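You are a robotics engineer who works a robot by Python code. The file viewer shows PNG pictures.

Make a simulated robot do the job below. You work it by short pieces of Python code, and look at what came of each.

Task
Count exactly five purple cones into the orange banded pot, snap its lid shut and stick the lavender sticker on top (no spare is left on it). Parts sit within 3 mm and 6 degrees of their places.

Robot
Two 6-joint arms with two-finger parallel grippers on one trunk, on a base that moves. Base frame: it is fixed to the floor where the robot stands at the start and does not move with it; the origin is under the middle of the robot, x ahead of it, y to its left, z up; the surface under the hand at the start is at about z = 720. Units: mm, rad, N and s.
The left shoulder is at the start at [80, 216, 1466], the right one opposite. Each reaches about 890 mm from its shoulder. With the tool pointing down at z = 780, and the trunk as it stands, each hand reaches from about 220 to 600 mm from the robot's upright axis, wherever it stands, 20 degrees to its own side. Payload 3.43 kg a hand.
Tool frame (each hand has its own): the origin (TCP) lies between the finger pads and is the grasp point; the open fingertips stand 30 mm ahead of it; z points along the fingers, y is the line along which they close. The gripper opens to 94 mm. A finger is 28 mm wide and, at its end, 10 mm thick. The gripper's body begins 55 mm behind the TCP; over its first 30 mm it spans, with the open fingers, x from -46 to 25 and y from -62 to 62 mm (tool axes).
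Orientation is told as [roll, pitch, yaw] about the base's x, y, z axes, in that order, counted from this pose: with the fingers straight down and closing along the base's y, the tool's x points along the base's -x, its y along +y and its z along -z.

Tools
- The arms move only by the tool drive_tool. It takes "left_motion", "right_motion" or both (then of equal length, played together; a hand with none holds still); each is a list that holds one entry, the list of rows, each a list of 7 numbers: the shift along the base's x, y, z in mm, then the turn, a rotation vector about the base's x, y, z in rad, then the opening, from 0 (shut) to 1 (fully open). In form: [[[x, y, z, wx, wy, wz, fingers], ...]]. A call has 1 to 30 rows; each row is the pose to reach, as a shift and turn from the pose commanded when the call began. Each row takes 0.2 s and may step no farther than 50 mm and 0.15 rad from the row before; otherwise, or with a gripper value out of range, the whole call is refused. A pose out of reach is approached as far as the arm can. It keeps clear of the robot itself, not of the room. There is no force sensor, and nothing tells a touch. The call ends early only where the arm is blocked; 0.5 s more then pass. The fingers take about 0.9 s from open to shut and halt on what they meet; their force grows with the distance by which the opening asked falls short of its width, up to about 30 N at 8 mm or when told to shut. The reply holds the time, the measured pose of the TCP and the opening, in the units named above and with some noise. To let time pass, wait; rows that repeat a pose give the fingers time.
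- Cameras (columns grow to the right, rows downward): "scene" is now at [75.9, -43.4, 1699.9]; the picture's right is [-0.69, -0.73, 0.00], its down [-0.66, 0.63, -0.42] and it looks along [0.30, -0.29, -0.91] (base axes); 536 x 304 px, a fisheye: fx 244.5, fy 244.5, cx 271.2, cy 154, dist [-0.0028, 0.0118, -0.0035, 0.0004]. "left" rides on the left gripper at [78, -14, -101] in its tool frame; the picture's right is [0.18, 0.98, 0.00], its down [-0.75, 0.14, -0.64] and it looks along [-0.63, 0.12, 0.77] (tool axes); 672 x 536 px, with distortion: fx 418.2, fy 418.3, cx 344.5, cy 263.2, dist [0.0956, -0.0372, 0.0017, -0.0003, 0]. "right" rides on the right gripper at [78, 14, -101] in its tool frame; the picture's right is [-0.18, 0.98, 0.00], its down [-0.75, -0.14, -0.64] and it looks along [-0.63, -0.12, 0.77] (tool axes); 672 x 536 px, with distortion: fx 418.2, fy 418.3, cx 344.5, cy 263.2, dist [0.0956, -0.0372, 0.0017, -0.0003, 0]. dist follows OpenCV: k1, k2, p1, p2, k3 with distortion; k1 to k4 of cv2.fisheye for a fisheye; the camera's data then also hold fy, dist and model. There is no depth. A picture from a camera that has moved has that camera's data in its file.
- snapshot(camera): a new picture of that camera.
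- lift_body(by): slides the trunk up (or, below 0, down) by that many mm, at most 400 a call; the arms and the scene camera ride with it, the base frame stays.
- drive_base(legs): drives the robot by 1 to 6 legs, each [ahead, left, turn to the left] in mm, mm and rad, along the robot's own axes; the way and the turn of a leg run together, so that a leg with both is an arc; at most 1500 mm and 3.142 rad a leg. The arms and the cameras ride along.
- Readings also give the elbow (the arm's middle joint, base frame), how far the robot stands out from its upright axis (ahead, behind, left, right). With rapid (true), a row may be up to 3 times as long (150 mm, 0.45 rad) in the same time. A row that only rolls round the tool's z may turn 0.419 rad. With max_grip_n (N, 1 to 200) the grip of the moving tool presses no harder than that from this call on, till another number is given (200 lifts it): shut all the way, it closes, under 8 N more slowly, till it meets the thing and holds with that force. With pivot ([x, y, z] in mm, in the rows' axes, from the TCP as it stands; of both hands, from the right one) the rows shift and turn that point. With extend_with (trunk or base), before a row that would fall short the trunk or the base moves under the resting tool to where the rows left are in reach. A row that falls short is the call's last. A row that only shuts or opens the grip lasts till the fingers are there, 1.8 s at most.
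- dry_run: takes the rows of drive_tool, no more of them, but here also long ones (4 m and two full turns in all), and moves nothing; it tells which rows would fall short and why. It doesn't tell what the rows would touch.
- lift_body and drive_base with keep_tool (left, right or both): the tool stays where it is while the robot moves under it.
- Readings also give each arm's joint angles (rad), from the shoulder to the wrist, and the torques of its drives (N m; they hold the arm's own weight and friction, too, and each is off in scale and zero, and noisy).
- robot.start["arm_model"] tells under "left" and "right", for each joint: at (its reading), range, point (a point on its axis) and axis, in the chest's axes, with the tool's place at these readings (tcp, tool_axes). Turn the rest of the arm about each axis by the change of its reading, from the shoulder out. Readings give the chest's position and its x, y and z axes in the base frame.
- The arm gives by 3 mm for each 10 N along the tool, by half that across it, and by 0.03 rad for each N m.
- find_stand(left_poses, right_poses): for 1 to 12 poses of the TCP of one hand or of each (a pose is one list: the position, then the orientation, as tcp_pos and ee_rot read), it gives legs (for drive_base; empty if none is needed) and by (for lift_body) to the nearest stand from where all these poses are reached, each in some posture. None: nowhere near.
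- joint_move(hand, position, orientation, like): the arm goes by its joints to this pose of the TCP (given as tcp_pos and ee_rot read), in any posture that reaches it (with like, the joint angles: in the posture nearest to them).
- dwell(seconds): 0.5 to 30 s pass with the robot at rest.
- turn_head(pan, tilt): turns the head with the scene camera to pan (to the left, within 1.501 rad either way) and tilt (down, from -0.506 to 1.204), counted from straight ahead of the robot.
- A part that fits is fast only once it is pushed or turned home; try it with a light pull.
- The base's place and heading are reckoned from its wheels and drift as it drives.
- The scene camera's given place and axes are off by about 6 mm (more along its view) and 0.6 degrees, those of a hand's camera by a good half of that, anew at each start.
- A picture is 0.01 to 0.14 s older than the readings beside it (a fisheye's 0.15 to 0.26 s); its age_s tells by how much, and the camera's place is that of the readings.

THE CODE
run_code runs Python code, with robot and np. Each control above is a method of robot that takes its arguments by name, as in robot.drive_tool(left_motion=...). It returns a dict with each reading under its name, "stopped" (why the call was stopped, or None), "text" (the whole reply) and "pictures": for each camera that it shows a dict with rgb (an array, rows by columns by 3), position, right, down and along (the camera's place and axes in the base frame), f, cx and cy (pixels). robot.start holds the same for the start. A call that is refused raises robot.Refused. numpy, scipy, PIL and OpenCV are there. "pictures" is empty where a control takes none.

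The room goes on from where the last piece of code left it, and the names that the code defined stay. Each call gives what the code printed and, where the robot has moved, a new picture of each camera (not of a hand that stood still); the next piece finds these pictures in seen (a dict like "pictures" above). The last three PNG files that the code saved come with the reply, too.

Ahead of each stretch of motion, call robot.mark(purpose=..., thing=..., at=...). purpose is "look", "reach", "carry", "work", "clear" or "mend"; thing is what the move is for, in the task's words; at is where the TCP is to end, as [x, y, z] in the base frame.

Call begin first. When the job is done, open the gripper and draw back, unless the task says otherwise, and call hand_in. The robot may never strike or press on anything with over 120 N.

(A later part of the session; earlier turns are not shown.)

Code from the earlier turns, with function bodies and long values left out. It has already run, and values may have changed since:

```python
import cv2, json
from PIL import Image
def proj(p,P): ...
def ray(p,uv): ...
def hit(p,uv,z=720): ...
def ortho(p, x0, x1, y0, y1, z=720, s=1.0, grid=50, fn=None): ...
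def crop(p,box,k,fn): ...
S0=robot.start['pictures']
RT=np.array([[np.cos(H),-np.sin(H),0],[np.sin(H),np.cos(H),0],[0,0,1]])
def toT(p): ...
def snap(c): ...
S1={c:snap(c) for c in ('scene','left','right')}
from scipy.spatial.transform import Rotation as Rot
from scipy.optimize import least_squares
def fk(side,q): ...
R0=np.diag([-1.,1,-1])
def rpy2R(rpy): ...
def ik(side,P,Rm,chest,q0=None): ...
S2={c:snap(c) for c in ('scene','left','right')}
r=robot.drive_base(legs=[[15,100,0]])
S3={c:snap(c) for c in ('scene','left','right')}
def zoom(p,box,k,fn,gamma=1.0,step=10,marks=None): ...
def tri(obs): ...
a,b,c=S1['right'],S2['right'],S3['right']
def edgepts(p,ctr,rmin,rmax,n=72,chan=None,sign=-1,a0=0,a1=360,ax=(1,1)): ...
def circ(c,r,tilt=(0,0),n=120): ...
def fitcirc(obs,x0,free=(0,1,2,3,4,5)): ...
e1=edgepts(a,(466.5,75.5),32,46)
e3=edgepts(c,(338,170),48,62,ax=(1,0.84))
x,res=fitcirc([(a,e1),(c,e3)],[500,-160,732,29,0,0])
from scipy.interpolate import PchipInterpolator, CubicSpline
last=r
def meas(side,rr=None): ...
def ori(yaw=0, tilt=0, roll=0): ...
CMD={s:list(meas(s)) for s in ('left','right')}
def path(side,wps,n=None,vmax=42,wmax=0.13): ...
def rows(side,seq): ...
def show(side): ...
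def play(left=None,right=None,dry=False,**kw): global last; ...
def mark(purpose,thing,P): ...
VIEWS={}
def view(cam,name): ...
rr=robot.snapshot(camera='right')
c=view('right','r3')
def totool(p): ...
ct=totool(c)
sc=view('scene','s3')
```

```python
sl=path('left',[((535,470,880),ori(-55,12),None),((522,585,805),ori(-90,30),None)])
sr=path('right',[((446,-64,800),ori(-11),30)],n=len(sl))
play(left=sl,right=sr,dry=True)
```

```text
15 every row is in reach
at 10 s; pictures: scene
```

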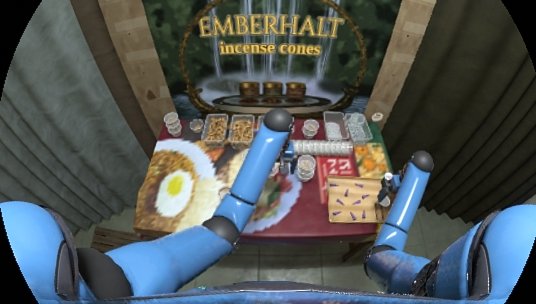

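```python
mark('reach','first purple cone',(446,-64,800))
play(left=sl,right=sr)
c=view('right','c1pre');l=view('left','pot0');sc=view('scene','s4')
ortho(c,390,600,-160,60,z=728,s=5,grid=20,fn='a.png')
zoom(l,(250,170,450,330),6,'b.png')
```

```text
t 13.9 rows 15
left meas [521.2 584.4 804.2] err [-0.8 -0.6 -0.8] rot err [ 0.002  0.006 -0.001] grip 94.1 q [0.391, 0.291, 0.0, 1.422, 0.504, -1.89, -1.84]
right meas [444.8 -64.3 800.3] err [-1.2 -0.3  0.3] rot err [0.002 0.006 0.002] grip 34.9 q [0.393, 0.073, 0.0, 1.777, 0.0, -1.857, -0.206]
at 14 s; pictures: scene, right, left, a.png, b.png
```

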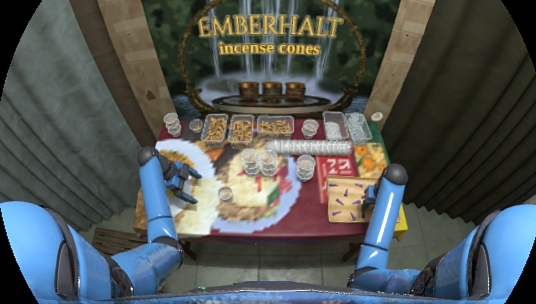

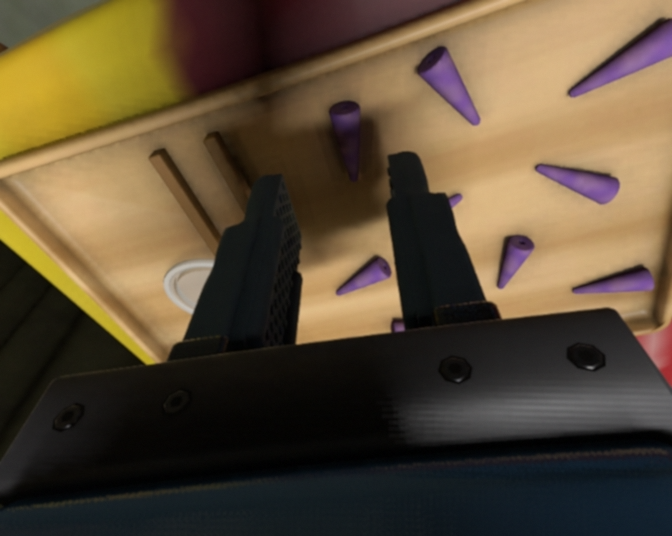

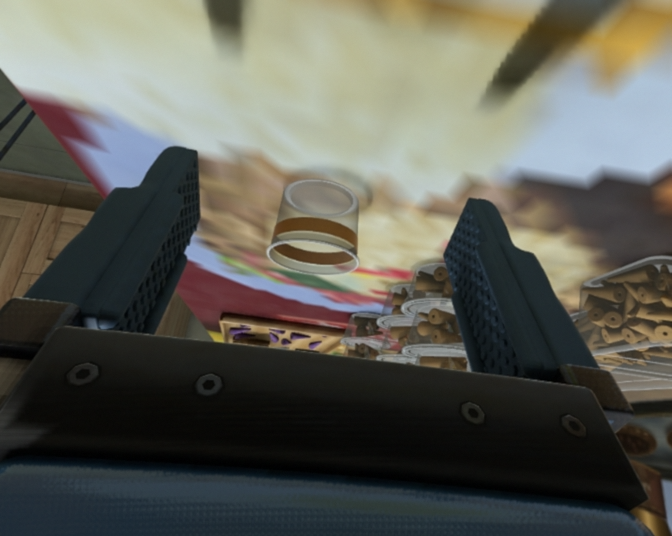

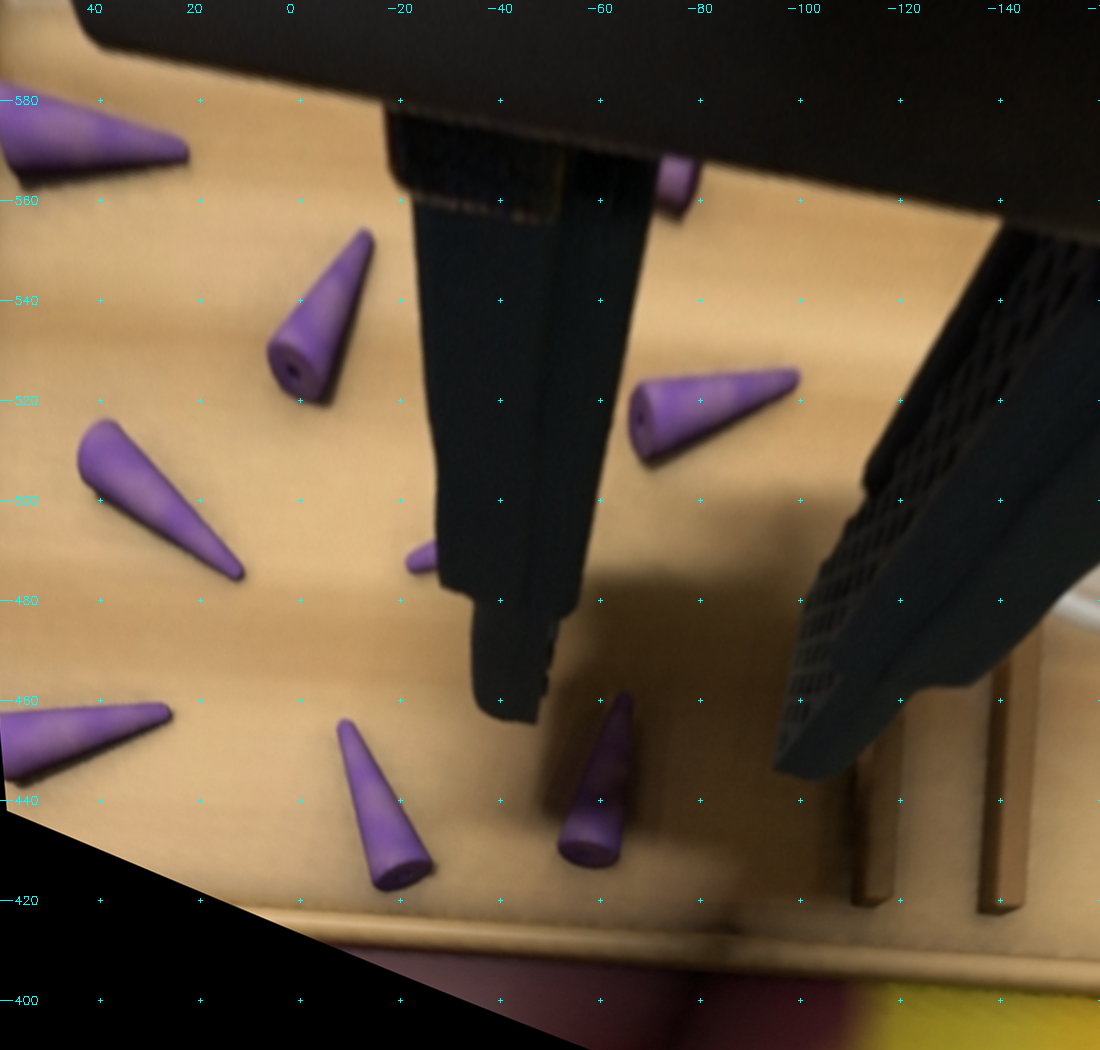

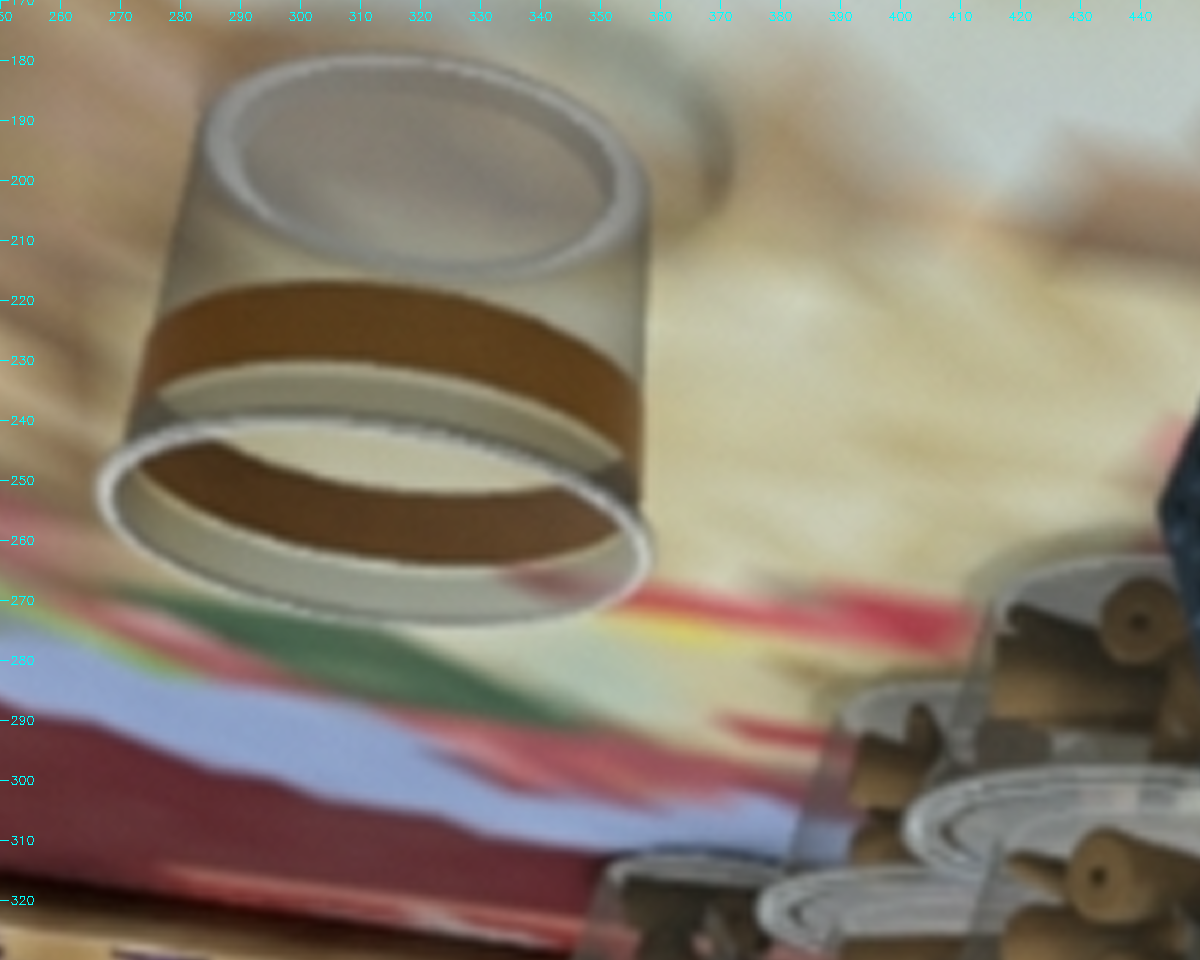

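```python
from scipy import ndimage as ndi
def purple(p):
    a=p['rgb'].astype(np.float32)
    return (a[...,2]-a[...,1])/(a.sum(2)/3+10)
def blobs(p,thr=0.10):
    m=cv2.GaussianBlur(purple(p),(0,0),0.6)>thr
    a=p['rgb'].astype(int); m&=(a[...,0]>a[...,1])&(a[...,2]>a[...,0]*0.85)
    lab,n=ndi.label(m);out=[]
    for i in range(1,n+1):
        ys,xs=np.nonzero(lab==i)
        if len(xs)>150: out.append(np.c_[xs,ys])
    return out
def conepts(x):
    # base centre x,y ; heading ; floor z ; base r ; length ; tip r
    bx,by,h,zf,rb,L,rt=x;al=np.arctan((rb-rt)/L)
    ax=np.array([np.cos(h)*np.cos(al),np.sin(h)*np.cos(al),-np.sin(al)]);e1=np.array([-np.sin(h),np.cos(h),0]);e2=np.cross(ax,e1)
    B=np.array([bx,by,zf+rb*np.cos(al)]);t=np.linspace(0,2*np.pi,48,endpoint=False);C=np.outer(np.cos(t),e1)+np.outer(np.sin(t),e2)
    return np.vstack([B+rb*C,B+L*ax+rt*C,B+(L+0.7*rt)*ax+0.7*rt*C,[B+(L+rt)*ax]])
DIRS=np.array([[np.cos(t),np.sin(t)] for t in np.linspace(0,2*np.pi,40,endpoint=False)])
def support(uv): return (uv@DIRS.T).max(0)
def pickblob(p,P):
    uv=proj(p,P)[0];bs=blobs(p);d=[np.linalg.norm(b.mean(0)-uv) for b in bs]
    return bs[int(np.argmin(d))]
def fitcone(views,x0,free=(0,1,2)):
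    x0=np.array(x0,float);free=list(free)
    P=np.r_[x0[:2]+12*np.array([np.cos(x0[2]),np.sin(x0[2])]),x0[3]+5]
    sup=[support(pickblob(p,P))+0.3 for p in views]
    def f(y):
        x=x0.copy();x[free]=y
        return np.concatenate([support(proj(p,conepts(x)))-s for p,s in zip(views,sup)])
    s=least_squares(f,x0[free],loss='soft_l1');x=x0.copy();x[free]=s.x
    return x,np.sqrt(np.mean(s.fun**2)).round(2)
np.set_printoptions(suppress=True,linewidth=150)
r3=VIEWS['r3'];c=VIEWS['c1pre']
print('C',[np.round(v,2) for v in fitcone([r3,c],[524,1,-0.45,723,6.3,34,1.5],free=range(7))])
print('D',[np.round(v,2) for v in fitcone([S1['right'],c],[515,-68,-1.25,723,6.3,34,1.5],free=range(7))])
zoom(r3,(390,0,672,240),4,'a.png',0.7);zoom(c,(190,30,540,300),4,'b.png',0.7)
l=VIEWS['pot0'];l3=VIEWS['l3']
zoom(l3,(570,30,672,170),8,'c.png')
```

```text
C [array([526.07,   0.87,  -0.42, 722.28,   5.65,  32.41,   1.58]), np.float64(0.49)]
D [array([516.19, -69.15,  -1.2 , 721.91,   5.57,  32.99,   1.37]), np.float64(0.67)]
at 14 s; pictures: a.png, b.png, c.png
```

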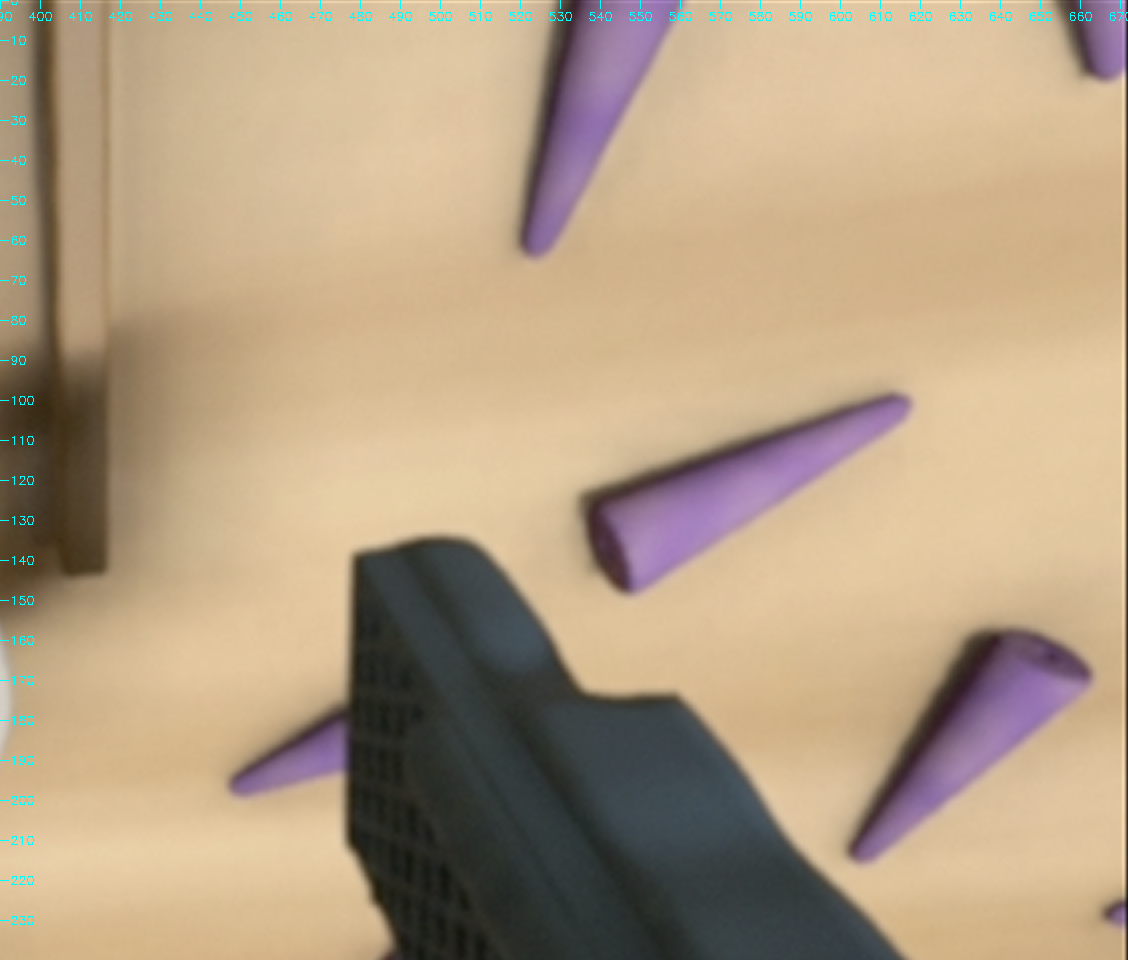

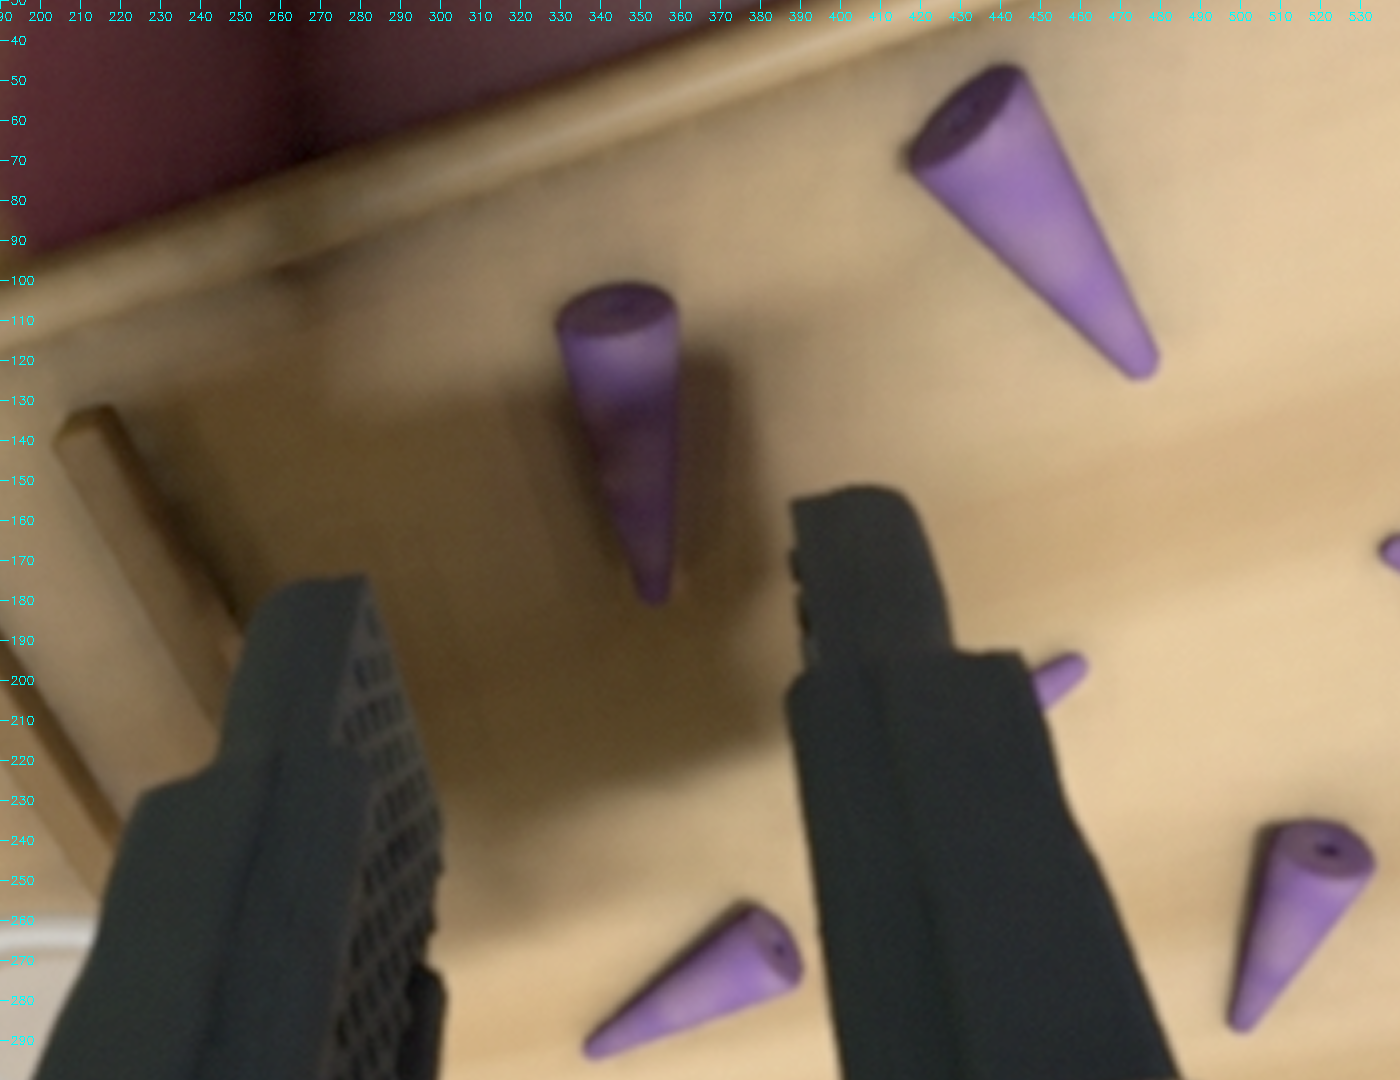

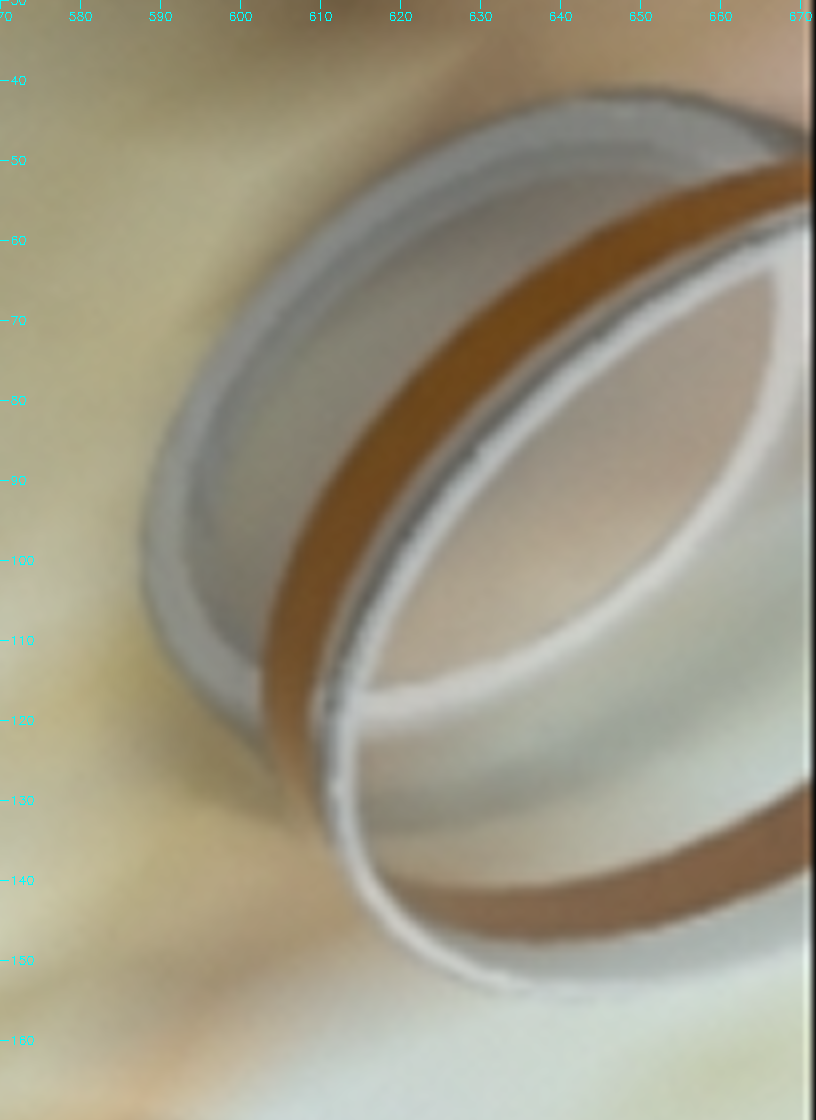

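```python
rimA=np.array([(267.2,252),(270,247),(280,242.6),(290,240.6),(300,240.2),(310,240.7),(320,242.3),(330,244.7),(340,248.2),(350,253.5),(355,258),(357.3,263),(354,268),(345,272),(330,273.8),(310,273),(290,268.7),(275,261.7),(269,256.5)])
rimB=np.array([(665,60.8),(650,69.5),(640,77.5),(630,88),(620,103),(614.5,116),(612.8,128),(615,138.5),(620,145.5),(630,152),(640,154)])
x,res=fitcirc([(l,rimA),(l3,rimB)],[525,470,758,26,0,0],free=(0,1,2,3));print('rim',x.round(1),res)
botA=np.array([(284,193),(290,184.5),(300,180),(315,178.5),(330,180.5),(345,186.5),(355,194.5),(358,201)])
botB=np.array([(660,43.3),(648,41.2),(635,43.5),(620,50.5),(605,63),(594,79),(588,97),(591,110),(600,120)])
print('bottom',fitcirc([(l,botA),(l3,botB)],[525,470,720,23,0,0],free=(0,1,2,3)))
CONE={}
for k,x0 in dict(I=[430,-58,-0.2],H=[425,-20,0.35],C=[526,1,-0.42],F=[508,39,-2.27],D=[516,-69,-1.2]).items():
    x,res=fitcone([c],x0+[722.5,5.7,32.7,1.5]);CONE[k]=x;print(k,x.round(2),np.degrees(x[2]).round(0),res)
print(hit(totool(c),[(281.5,173.8),(388,155)],z=30).round(1))
```

```text
rim [516.4 460.7 763.7  27.6   0.    0. ] 0.328603854364248
bottom (array([523.06105366, 464.93028732, 728.01359869,  30.40589198,   0.        ,   0.        ]), np.float64(2.0483411810014722))
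I [429.64 -57.51  -0.21 722.5    5.7   32.7    1.5 ] -12.0 17.43
H [425.75 -20.12   0.37 722.5    5.7   32.7    1.5 ] 21.0 0.85
C [526.19   0.84  -0.42 722.5    5.7   32.7    1.5 ] -24.0 0.3
F [509.23  40.01  -2.23 722.5    5.7   32.7    1.5 ] -128.0 0.79
D [515.91 -69.01  -1.2  722.5    5.7   32.7    1.5 ] -69.0 0.27
[[ 13.2 -18.3  30. ]
 [ 13.3  18.2  30. ]]
at 14 s; pictures: none, as the robot has not moved
```

```python
for nm,p,rim,bot in (('side',l,rimA,botA),('l3',l3,rimB,botB)):
    print(nm,p['position'].round(1))
    for z in (754,758,762): print(' rim',fitcirc([(p,rim)],[525,470,z,26,0,0],free=(0,1,3)))
    for z in (716,720,724): print(' bot',fitcirc([(p,bot)],[525,470,z,23,0,0],free=(0,1,3)))
p0=toT(S0['left'])
rim0=np.array([(302.5,203),(305,192),(312,185.5),(327,182),(340,185.5),(349,194),(351.3,203),(347,214),(338,221.5),(327,224),(314,221),(305,212)])
for z in (754,758,762): print(' rim0',fitcirc([(p0,rim0)],[525,470,z,26,0,0],free=(0,1,3)))
lt=totool(l);print({k:lt[k].round(4) for k in ('position','right','down','along')})
print(hit(c,[(344.7,107.3)],728.2),hit(c,[(353.3,177.5)],724))
zoom(l,(150,130,230,250),8,'a.png',0.6);zoom(l,(430,180,510,300),8,'b.png',0.6)
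```

```text
side [505.7 702.3 854.8]
 rim (array([517.17519553, 435.0075874 , 754.        ,  30.40964461,   0.        ,   0.        ]), np.float64(0.1905396620612585))
 rim (array([516.720752  , 445.61401006, 758.        ,  29.20239711,   0.        ,   0.        ]), np.float64(0.1838360951785134))
 rim (array([516.26635485, 456.22038691, 762.        ,  27.99519359,   0.        ,   0.        ]), np.float64(0.17706938572760933))
 bot (array([517.09810931, 450.51589952, 716.        ,  24.95503978,   0.        ,   0.        ]), np.float64(0.16823050507484183))
 bot (array([516.771179  , 457.77178391, 720.        ,  24.23503982,   0.        ,   0.        ]), np.float64(0.16350680100020654))
 bot (array([516.44422744, 465.02762448, 724.        ,  23.51508827,   0.        ,   0.        ]), np.float64(0.1587808549653147))
l3 [ 472.1  266.6 1006.5]
 rim (array([529.91261016, 468.87790844, 754.        ,  29.136981  ,   0.        ,   0.        ]), np.float64(0.05691398803416092))
 rim (array([528.99741197, 465.67287202, 758.        ,  28.67546344,   0.        ,   0.        ]), np.float64(0.05600151777618123))
 rim (array([528.08221478, 462.46783074, 762.        ,  28.21394367,   0.        ,   0.        ]), np.float64(0.05508949719914824))
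 bot (array([529.3797309 , 465.13724562, 716.        ,  24.6633705 ,   0.        ,   0.        ]), np.float64(0.24069695527894197))
 bot (array([528.59233054, 462.40429195, 720.        ,  24.32465122,   0.        ,   0.        ]), np.float64(0.2380487941943663))
 bot (array([527.80490251, 459.67128446, 724.        ,  23.98589464,   0.        ,   0.        ]), np.float64(0.23537956558140394))
 rim0 (array([530.02281294, 468.50591315, 754.        ,  27.80404802,   0.        ,   0.        ]), np.float64(0.2627105675100978))
 rim0 (array([528.34387829, 466.65695114, 758.        ,  27.5314867 ,   0.        ,   0.        ]), np.float64(0.2599912400387385))
 rim0 (array([526.66494253, 464.80799404, 762.        ,  27.25892938,   0.        ,   0.        ]), np.float64(0.257272879411067))
{'position': array([  76.9813,  -15.8306, -102.5469]), 'right': array([ 0.184 ,  0.9829, -0.0024]), 'down': array([-0.7543,  0.1396, -0.6416]), 'along': array([-0.6303,  0.1199,  0.767 ])}
[[429.20584512 -56.93576218 728.2       ]] [[461.86841553 -65.4803298  724.        ]]
at 14 s; pictures: a.png, b.png
```

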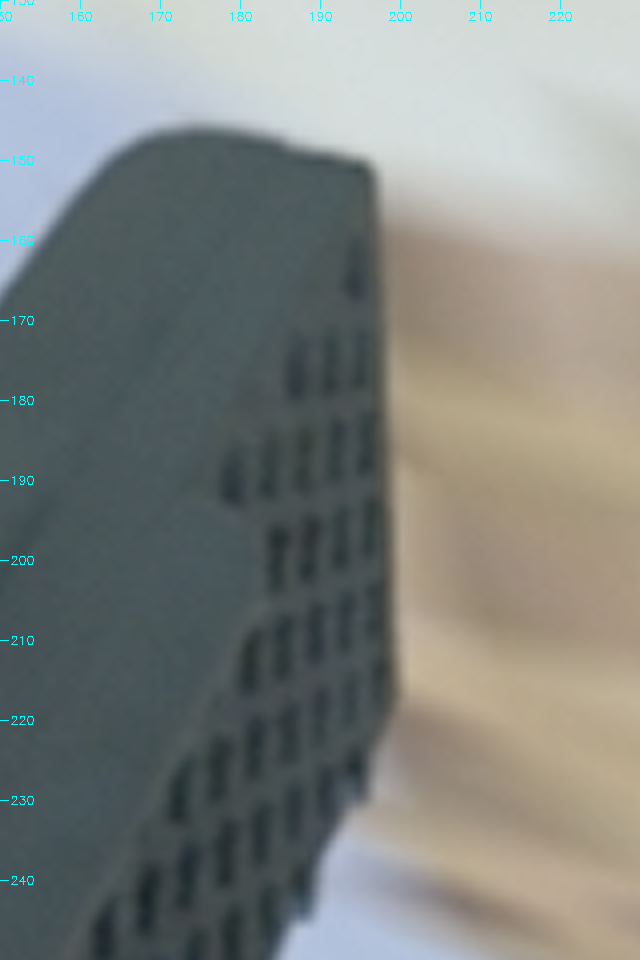

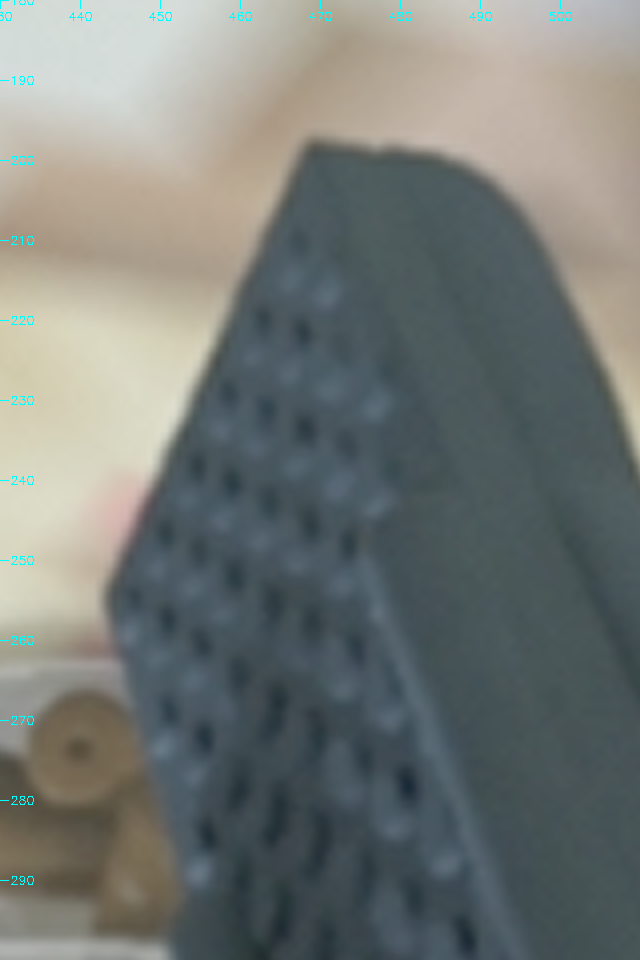

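```python
for k in ('left','right'):
    for nm,pp,src in (('start',toT(robot.start['pictures'][k]),robot.start),('seen',toT(seen[k]),last),('snap',snap(k),last),('snap',snap(k),last),('reply',toT(last['pictures'][k]) if k in last['pictures'] else None,last)):
        if pp is None: continue
        pp['tcp'],pp['Rt'],_=meas(k,src);t=totool(pp);print(k,nm,pp['position'].round(1),t['position'].round(1),t['along'].round(4),t['right'].round(4))
print(robot.snapshot(camera='left')['text'])
```

```text
left start [ 358.6  279.8 1162.4] [  78.9  -13.9 -102.4] [-0.6309  0.1178  0.7668] [0.1847 0.9828 0.0008]
left seen [505.7 702.3 854.8] [  77.   -15.8 -102.5] [-0.6303  0.1199  0.767 ] [ 0.184   0.9829 -0.0024]
left snap [505.7 702.3 854.8] [  77.   -15.8 -102.5] [-0.6303  0.1199  0.767 ] [ 0.184   0.9829 -0.0024]
left snap [505.7 702.3 854.8] [  77.   -15.8 -102.5] [-0.6303  0.1199  0.767 ] [ 0.184   0.9829 -0.0024]
right start [ 570.3  -73.9 1089.3] [  78.1   14.2 -100.5] [-0.631  -0.118   0.7667] [-0.1848  0.9828 -0.0009]
right seen [372.8 -34.9 900.2] [ 76.9  15.4 -99.4] [-0.632  -0.1181  0.766 ] [-0.1843  0.9829 -0.0004]
right snap [372.8 -34.9 900.2] [ 76.9  15.4 -99.4] [-0.632  -0.1181  0.766 ] [-0.1843  0.9829 -0.0004]
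right snap [372.8 -34.9 900.2] [ 76.9  15.4 -99.4] [-0.632  -0.1181  0.766 ] [-0.1843  0.9829 -0.0004]
taken
at 14 s; pictures: none, as the robot has not moved
```

```python
NOM={'left':(np.array([78,-14,-101.]),np.array([[0.1845,0.9828,0],[-0.7538,0.1415,-0.6417],[-0.6307,0.1184,0.7669]])),
     'right':(np.array([78,14,-101.]),np.array([[-0.1845,0.9828,0],[-0.7538,-0.1415,-0.6417],[-0.6307,-0.1184,0.7669]]))}
for k in NOM:
    U,_,Vt=np.linalg.svd(NOM[k][1]);NOM[k]=(NOM[k][0],U@Vt)
def camtool(p,side):
    Rc=np.array([p['right'],p['down'],p['along']]);U,_,Vt=np.linalg.svd(Rc);Rc=U@Vt
    Rt=Rc.T@NOM[side][1]
    return p['position']-Rt@NOM[side][0],Rt
def fix(p,side,d):
    if 'raw' in p: p=p['raw']
    t,Rt=camtool(p,side);q=dict(p);q['raw']=p
    q['position']=t+Rt@(NOM[side][0]+d[:3])
    A=Rt@Rot.from_rotvec(d[3:6]).as_matrix()@NOM[side][1].T
    q['right'],q['down'],q['along']=A.T
    q['ctcp'],q['cR']=t,Rt
    return q
def intool(p,side,d):
    q=dict(p);q['position']=NOM[side][0]+d[:3]
    q['right'],q['down'],q['along']=(Rot.from_rotvec(d[3:6]).as_matrix()@NOM[side][1].T).T
    return q
def cres(p,uv,c,r):
    P=hit(p,uv,c[2]);d=np.linalg.norm(P[:,:2]-c[:2],axis=1)-r
    # to pixels
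    n=(P[:,:2]-c[:2]);n/=np.linalg.norm(n,axis=1,keepdims=True)
    Q=np.c_[c[:2]+n*r,P[:,2]];T=Q+np.c_[-n[:,1],n[:,0],0*d]*0.5
    a=proj(p,Q);t=proj(p,T)-a;t/=np.linalg.norm(t,axis=1,keepdims=True)
    e=uv-a;return e[:,0]*t[:,1]-e[:,1]*t[:,0]
FL=np.array([(196.8,150.3),(199.6,217.5),(468.5,197.2),(443,255)])
FR=np.array([(200,187.5),(227.3,247),(478.3,138.3),(476.6,211)])
def tips(w,g,z=30): return np.array([[w,-g/2,z],[-w,-g/2,z],[w,g/2,z],[-w,g/2,z]])
def fL(x):
    d=x[:6];c=x[6:9];r=[]
    r.append((proj(intool(l,'left',d),tips(x[12],x[13]))-FL).ravel()/0.8)
    for p,rim,bot in ((l,rimA,botA),(l3,rimB,botB)):
        q=fix(p,'left',d);r.append(cres(q,rim,c,x[9])/1.5);r.append(cres(q,bot,np.r_[c[:2],x[11]],x[10])/1.5)
    r.append(d[:3]/3);r.append(d[3:]/0.006);r.append([(x[11]-720)/2,(x[12]-13.5)/0.5,(x[13]-94.5)/1])
    return np.concatenate(r)
s=least_squares(fL,[0,0,0,0,0,0,525,465,762,28,24,720,13.5,94]);print(s.x.round(4),np.sqrt(np.mean(s.fun**2)));DL=s.x[:6]
print(s.fun[:8].round(1))
def fR(x):
    d=x[:6];r=[(proj(intool(c,'right',d),tips(x[6],x[7]))-FR).ravel()/0.8,d[:3]/3,d[3:]/0.006,[(x[6]-13.5)/0.5,(x[7]-94.5)/1]]
    return np.concatenate(r)
s=least_squares(fR,[0,0,0,0,0,0,13.5,94]);print(s.x.round(4),s.fun[:8].round(1));DR=s.x[:6]
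for nm,p,sd in (('l',l,'left'),('l3',l3,'left'),('c',c,'right'),('r3',r3,'right')): print(nm,(camtool(p,sd)[0]-p['tcp']).round(1))
```

```text
[  4.3516   1.4482  -1.4269  -0.0054   0.0061  -0.0103 520.7655 466.7765 761.7519  27.6828  24.1594 720.0506  13.5046  95.3506] 0.5084414538497107
[ 0.4 -0.7 -0.3 -0.3 -0.2  1.  -0.6  0.4]
[-1.0273  1.7002  1.2936  0.0008  0.0009 -0.002  13.5556 94.7264] [-0.7 -0.8  0.9  0.9  0.1  1.  -0.2 -1.2]
l [-1.6 -0.1  1.8]
l3 [ 1.2  0.4 -0.1]
c [ 1.5  1.2 -1.5]
r3 [ 0.   1.1 -1.1]
at 14 s; pictures: none, as the robot has not moved
```

```python
def V(side,name):
    p=view(side,name);q=fix(p,side,DL if side=='left' else DR);VIEWS[name]=q;return q
cf=fix(c,'right',DR);r3f=fix(r3,'right',DR);s1f=fix(S1['right'],'right',DR)
print('C',[np.round(v,2) for v in fitcone([r3f,cf],[524,1,-0.45,723,6.3,34,1.5],free=range(7))])
print('C',[np.round(v,2) for v in fitcone([s1f,cf],[516,-69,-1.2,723,6.3,34,1.5],free=range(7))])
print('rail end',tri([(s1f,(516,53.2)),(fix(S2['right'],'right',DR),(614,136.5)),(r3f,(406,143.8))]))
print('tip I',tri([(r3f,(524,60)),(cf,(353.3,177.5))]))
print('tip H',tri([(r3f,(666.5,15)),(cf,(475,120.5))]))
print('tip E',tri([(r3f,(614.5,101.5)),(cf,(458,196.5))]))
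print('tip D',tri([(r3f,(450,196.3)),(cf,(338.5,292))]))
print('tip C',tri([(r3f,(605.5,212.5)),(cf,(500.3,285))]))
print('base C',tri([(r3f,(652,163.8)),(cf,(522,242.5))]))
for k,x0 in dict(H=[425,-20,0.35],C=[526,1,-0.42],F=[508,39,-2.27],D=[516,-69,-1.2]).items():
    x,res=fitcone([cf],x0+[722,5.7,32.7,1.5]);CONE[k]=x;print(k,x.round(2),np.degrees(x[2]).round(0),res)
print(hit(cf,[(344.7,107.3)],727.7),hit(cf,[(353.3,177.5)],723.5),cf['ctcp'])
```

```text
C [array([526.44,   2.42,  -0.42, 721.36,   5.6 ,  32.25,   1.62]), np.float64(0.68)]
C [array([516.31, -67.62,  -1.18, 722.05,   5.7 ,  34.64,  -0.52]), np.float64(1.07)]
rail end (array([ 488.1, -121.5,  730.7]), [[1.2, -0.1], [-0.9, -1.3], [-0.9, 1.4]])
tip I (array([462.6, -64.2, 722.2]), [[0.5, 1.4], [-0.8, -1.1]])
tip H (array([456.8,  -7.2, 721.7]), [[0.6, 1.7], [-1.0, -1.5]])
tip E (array([489.7, -21.1, 723.6]), [[0.5, 1.1], [-0.7, -1.0]])
tip D (array([528.5, -98.1, 722.1]), [[0.5, 0.9], [-0.6, -0.9]])
tip C (array([556.7, -10.8, 721.9]), [[0.6, 0.9], [-0.7, -0.8]])
base C (array([525.7,   2.8, 726.9]), [[0.7, 1.0], [-0.8, -1.0]])
H [426.57 -18.75   0.37 722.     5.7   32.7    1.5 ] 21.0 0.71
C [526.35   2.32  -0.41 722.     5.7   32.7    1.5 ] -24.0 0.34
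F [509.58  41.28  -2.24 722.     5.7   32.7    1.5 ] -128.0 0.63
D [516.32 -67.12  -1.19 722.     5.7   32.7    1.5 ] -68.0 0.3
[[430.10475278 -55.33916451 727.7       ]] [[462.61360545 -63.78090313 723.5       ]] [446.29455197 -63.11496297 798.83527535]
at 14 s; pictures: none, as the robot has not moved
```

```python
OFF=np.array([0.3,0.9,-1.2])   # camera-derived TCP minus commanded, right hand
def grasp_pose(x,flip=False):
    h=x[2];P=np.r_[x[0]+12.5*np.cos(h),x[1]+12.5*np.sin(h),754.0]
    return P,np.degrees(h)+(180 if flip else 0)
def grip(side,g,n=1,**kw):
    return play(**{side:[(CMD[side][0],CMD[side][1],g)]*n},**kw)
CONE['I']=np.array([430.1,-55.3,np.radians(-14.5),722,5.7,32.7,1.5])
P,yw=grasp_pose(CONE['I'])
mark('reach','first purple cone',P)
play(right=path('right',[(P-OFF,ori(yw),24,2)]))
g0=V('right','c1low')
grip('right',0,max_grip_n=10)
g1=V('right','c1grip');print(g0['ctcp'],g1['ctcp'])
zoom(g0,(260,110,440,290),5,'a.png',0.6);zoom(g1,(260,110,440,290),5,'b.png',0.6)
```

```text
t 15.2 rows 4
right meas [441.6 -59.6 755.6] err [-0.3 -0.2  0.4] rot err [0.002 0.003 0.003] grip 23.9 q [0.386, 0.045, 0.0, 1.67, 0.002, -1.719, -0.136]
t 16.5 rows 1
right meas [442.  -59.5 755.9] err [ 0.1 -0.2  0.7] rot err [0.002 0.003 0.003] grip 11.1 q [0.384, 0.047, 0.0, 1.669, 0.002, -1.721, -0.134]
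[440.74367486 -58.73105232 754.42006257] [441.12915237 -58.69621186 754.74278467]
at 17 s; pictures: scene, right, a.png, b.png
```

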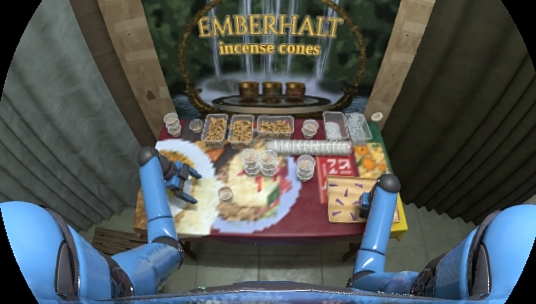

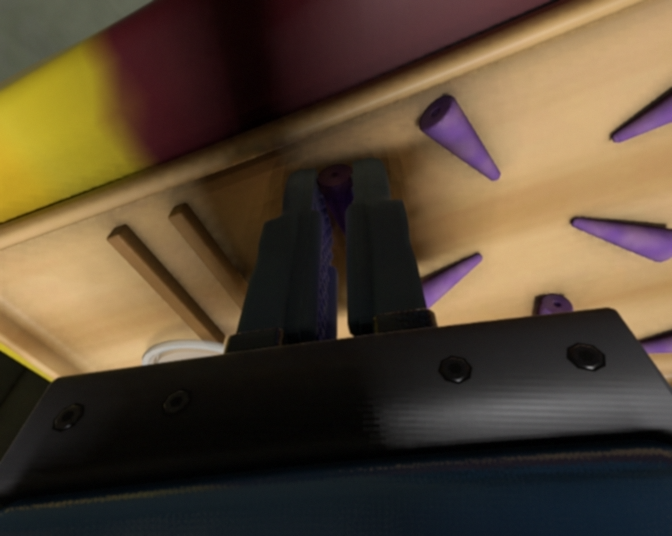

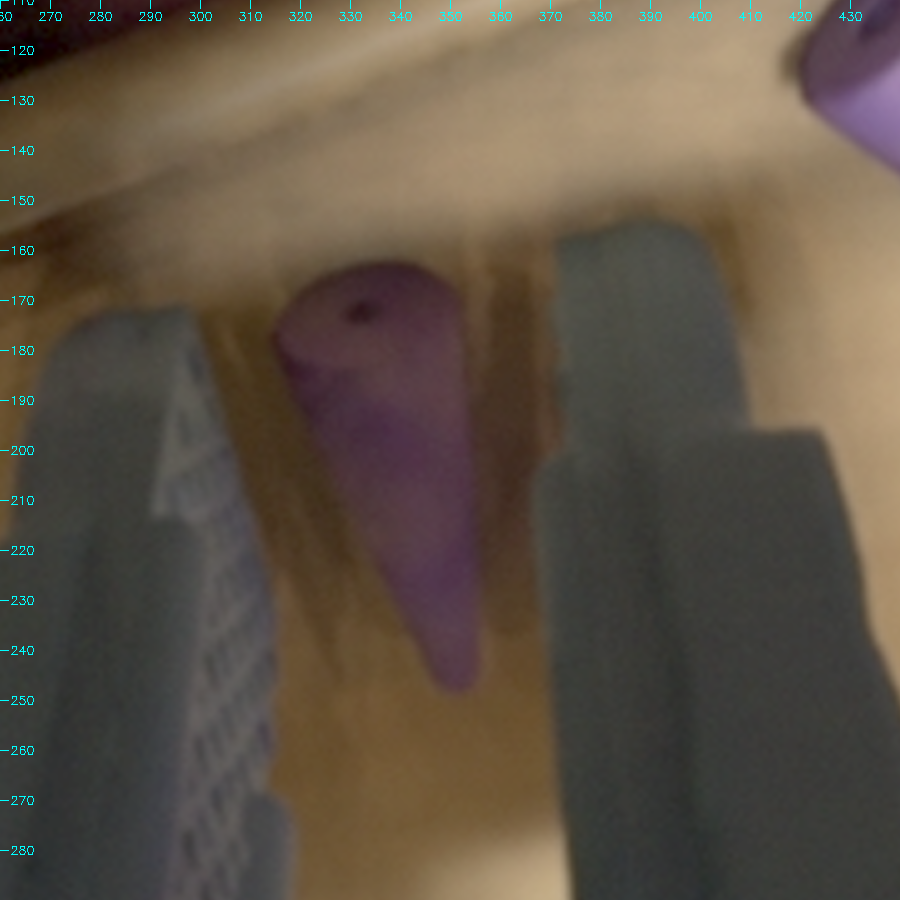

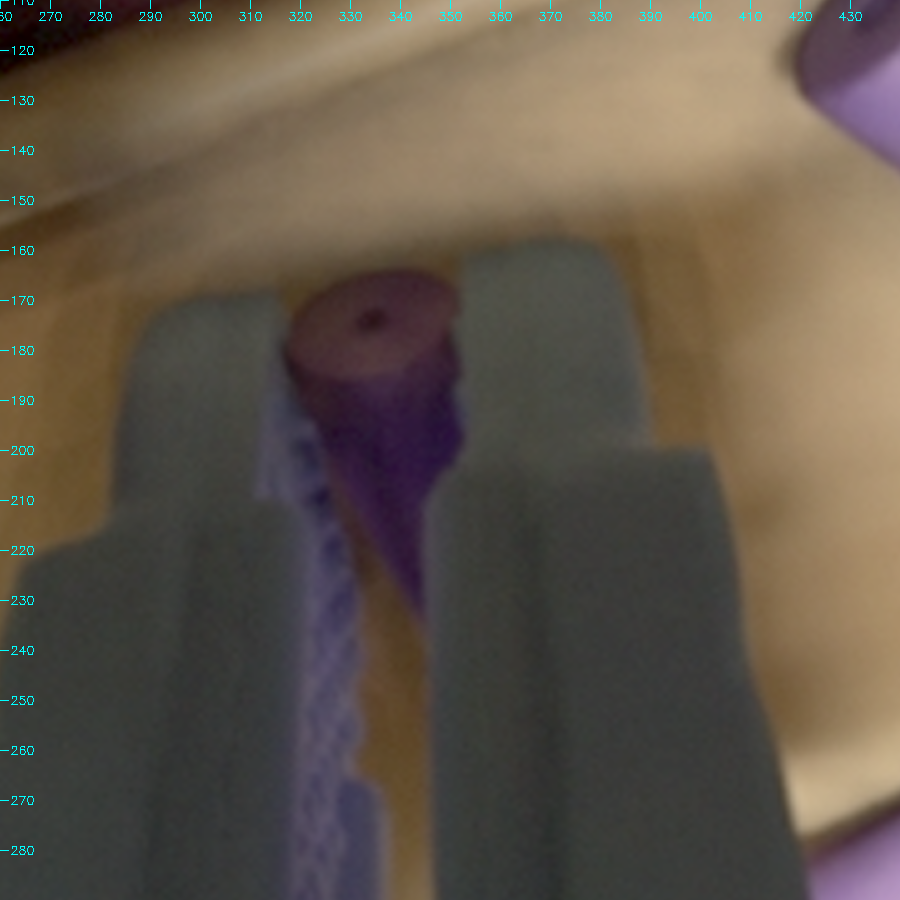

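```python
POT=np.array([521,466.,762])
s=path('right',[((446,-50,800),None,None),((470,80,822),ori(-10),None),((510,380,822),ori(-2),None),((518,465,812),ori(0),None)])
mark('carry','first purple cone',(518,465,812))
play(right=s)
c=V('right','p1');l=V('left','p1l');print(c['ctcp'])
zoom(c,(230,50,450,270),5,'a.png',0.8);zoom(l,(230,160,410,340),6,'b.png',0.8)
```

```text
t 20.3 rows 16
right meas [518.7 465.1 813.6] err [0.7 0.1 1.6] rot err [ 0.001  0.003 -0.003] grip 11.1 q [-0.738, 0.661, 0.0, 0.93, 0.003, -1.593, 0.742]
[518.31769851 464.34245621 812.22862269]
at 20 s; pictures: scene, right, a.png, b.png
```

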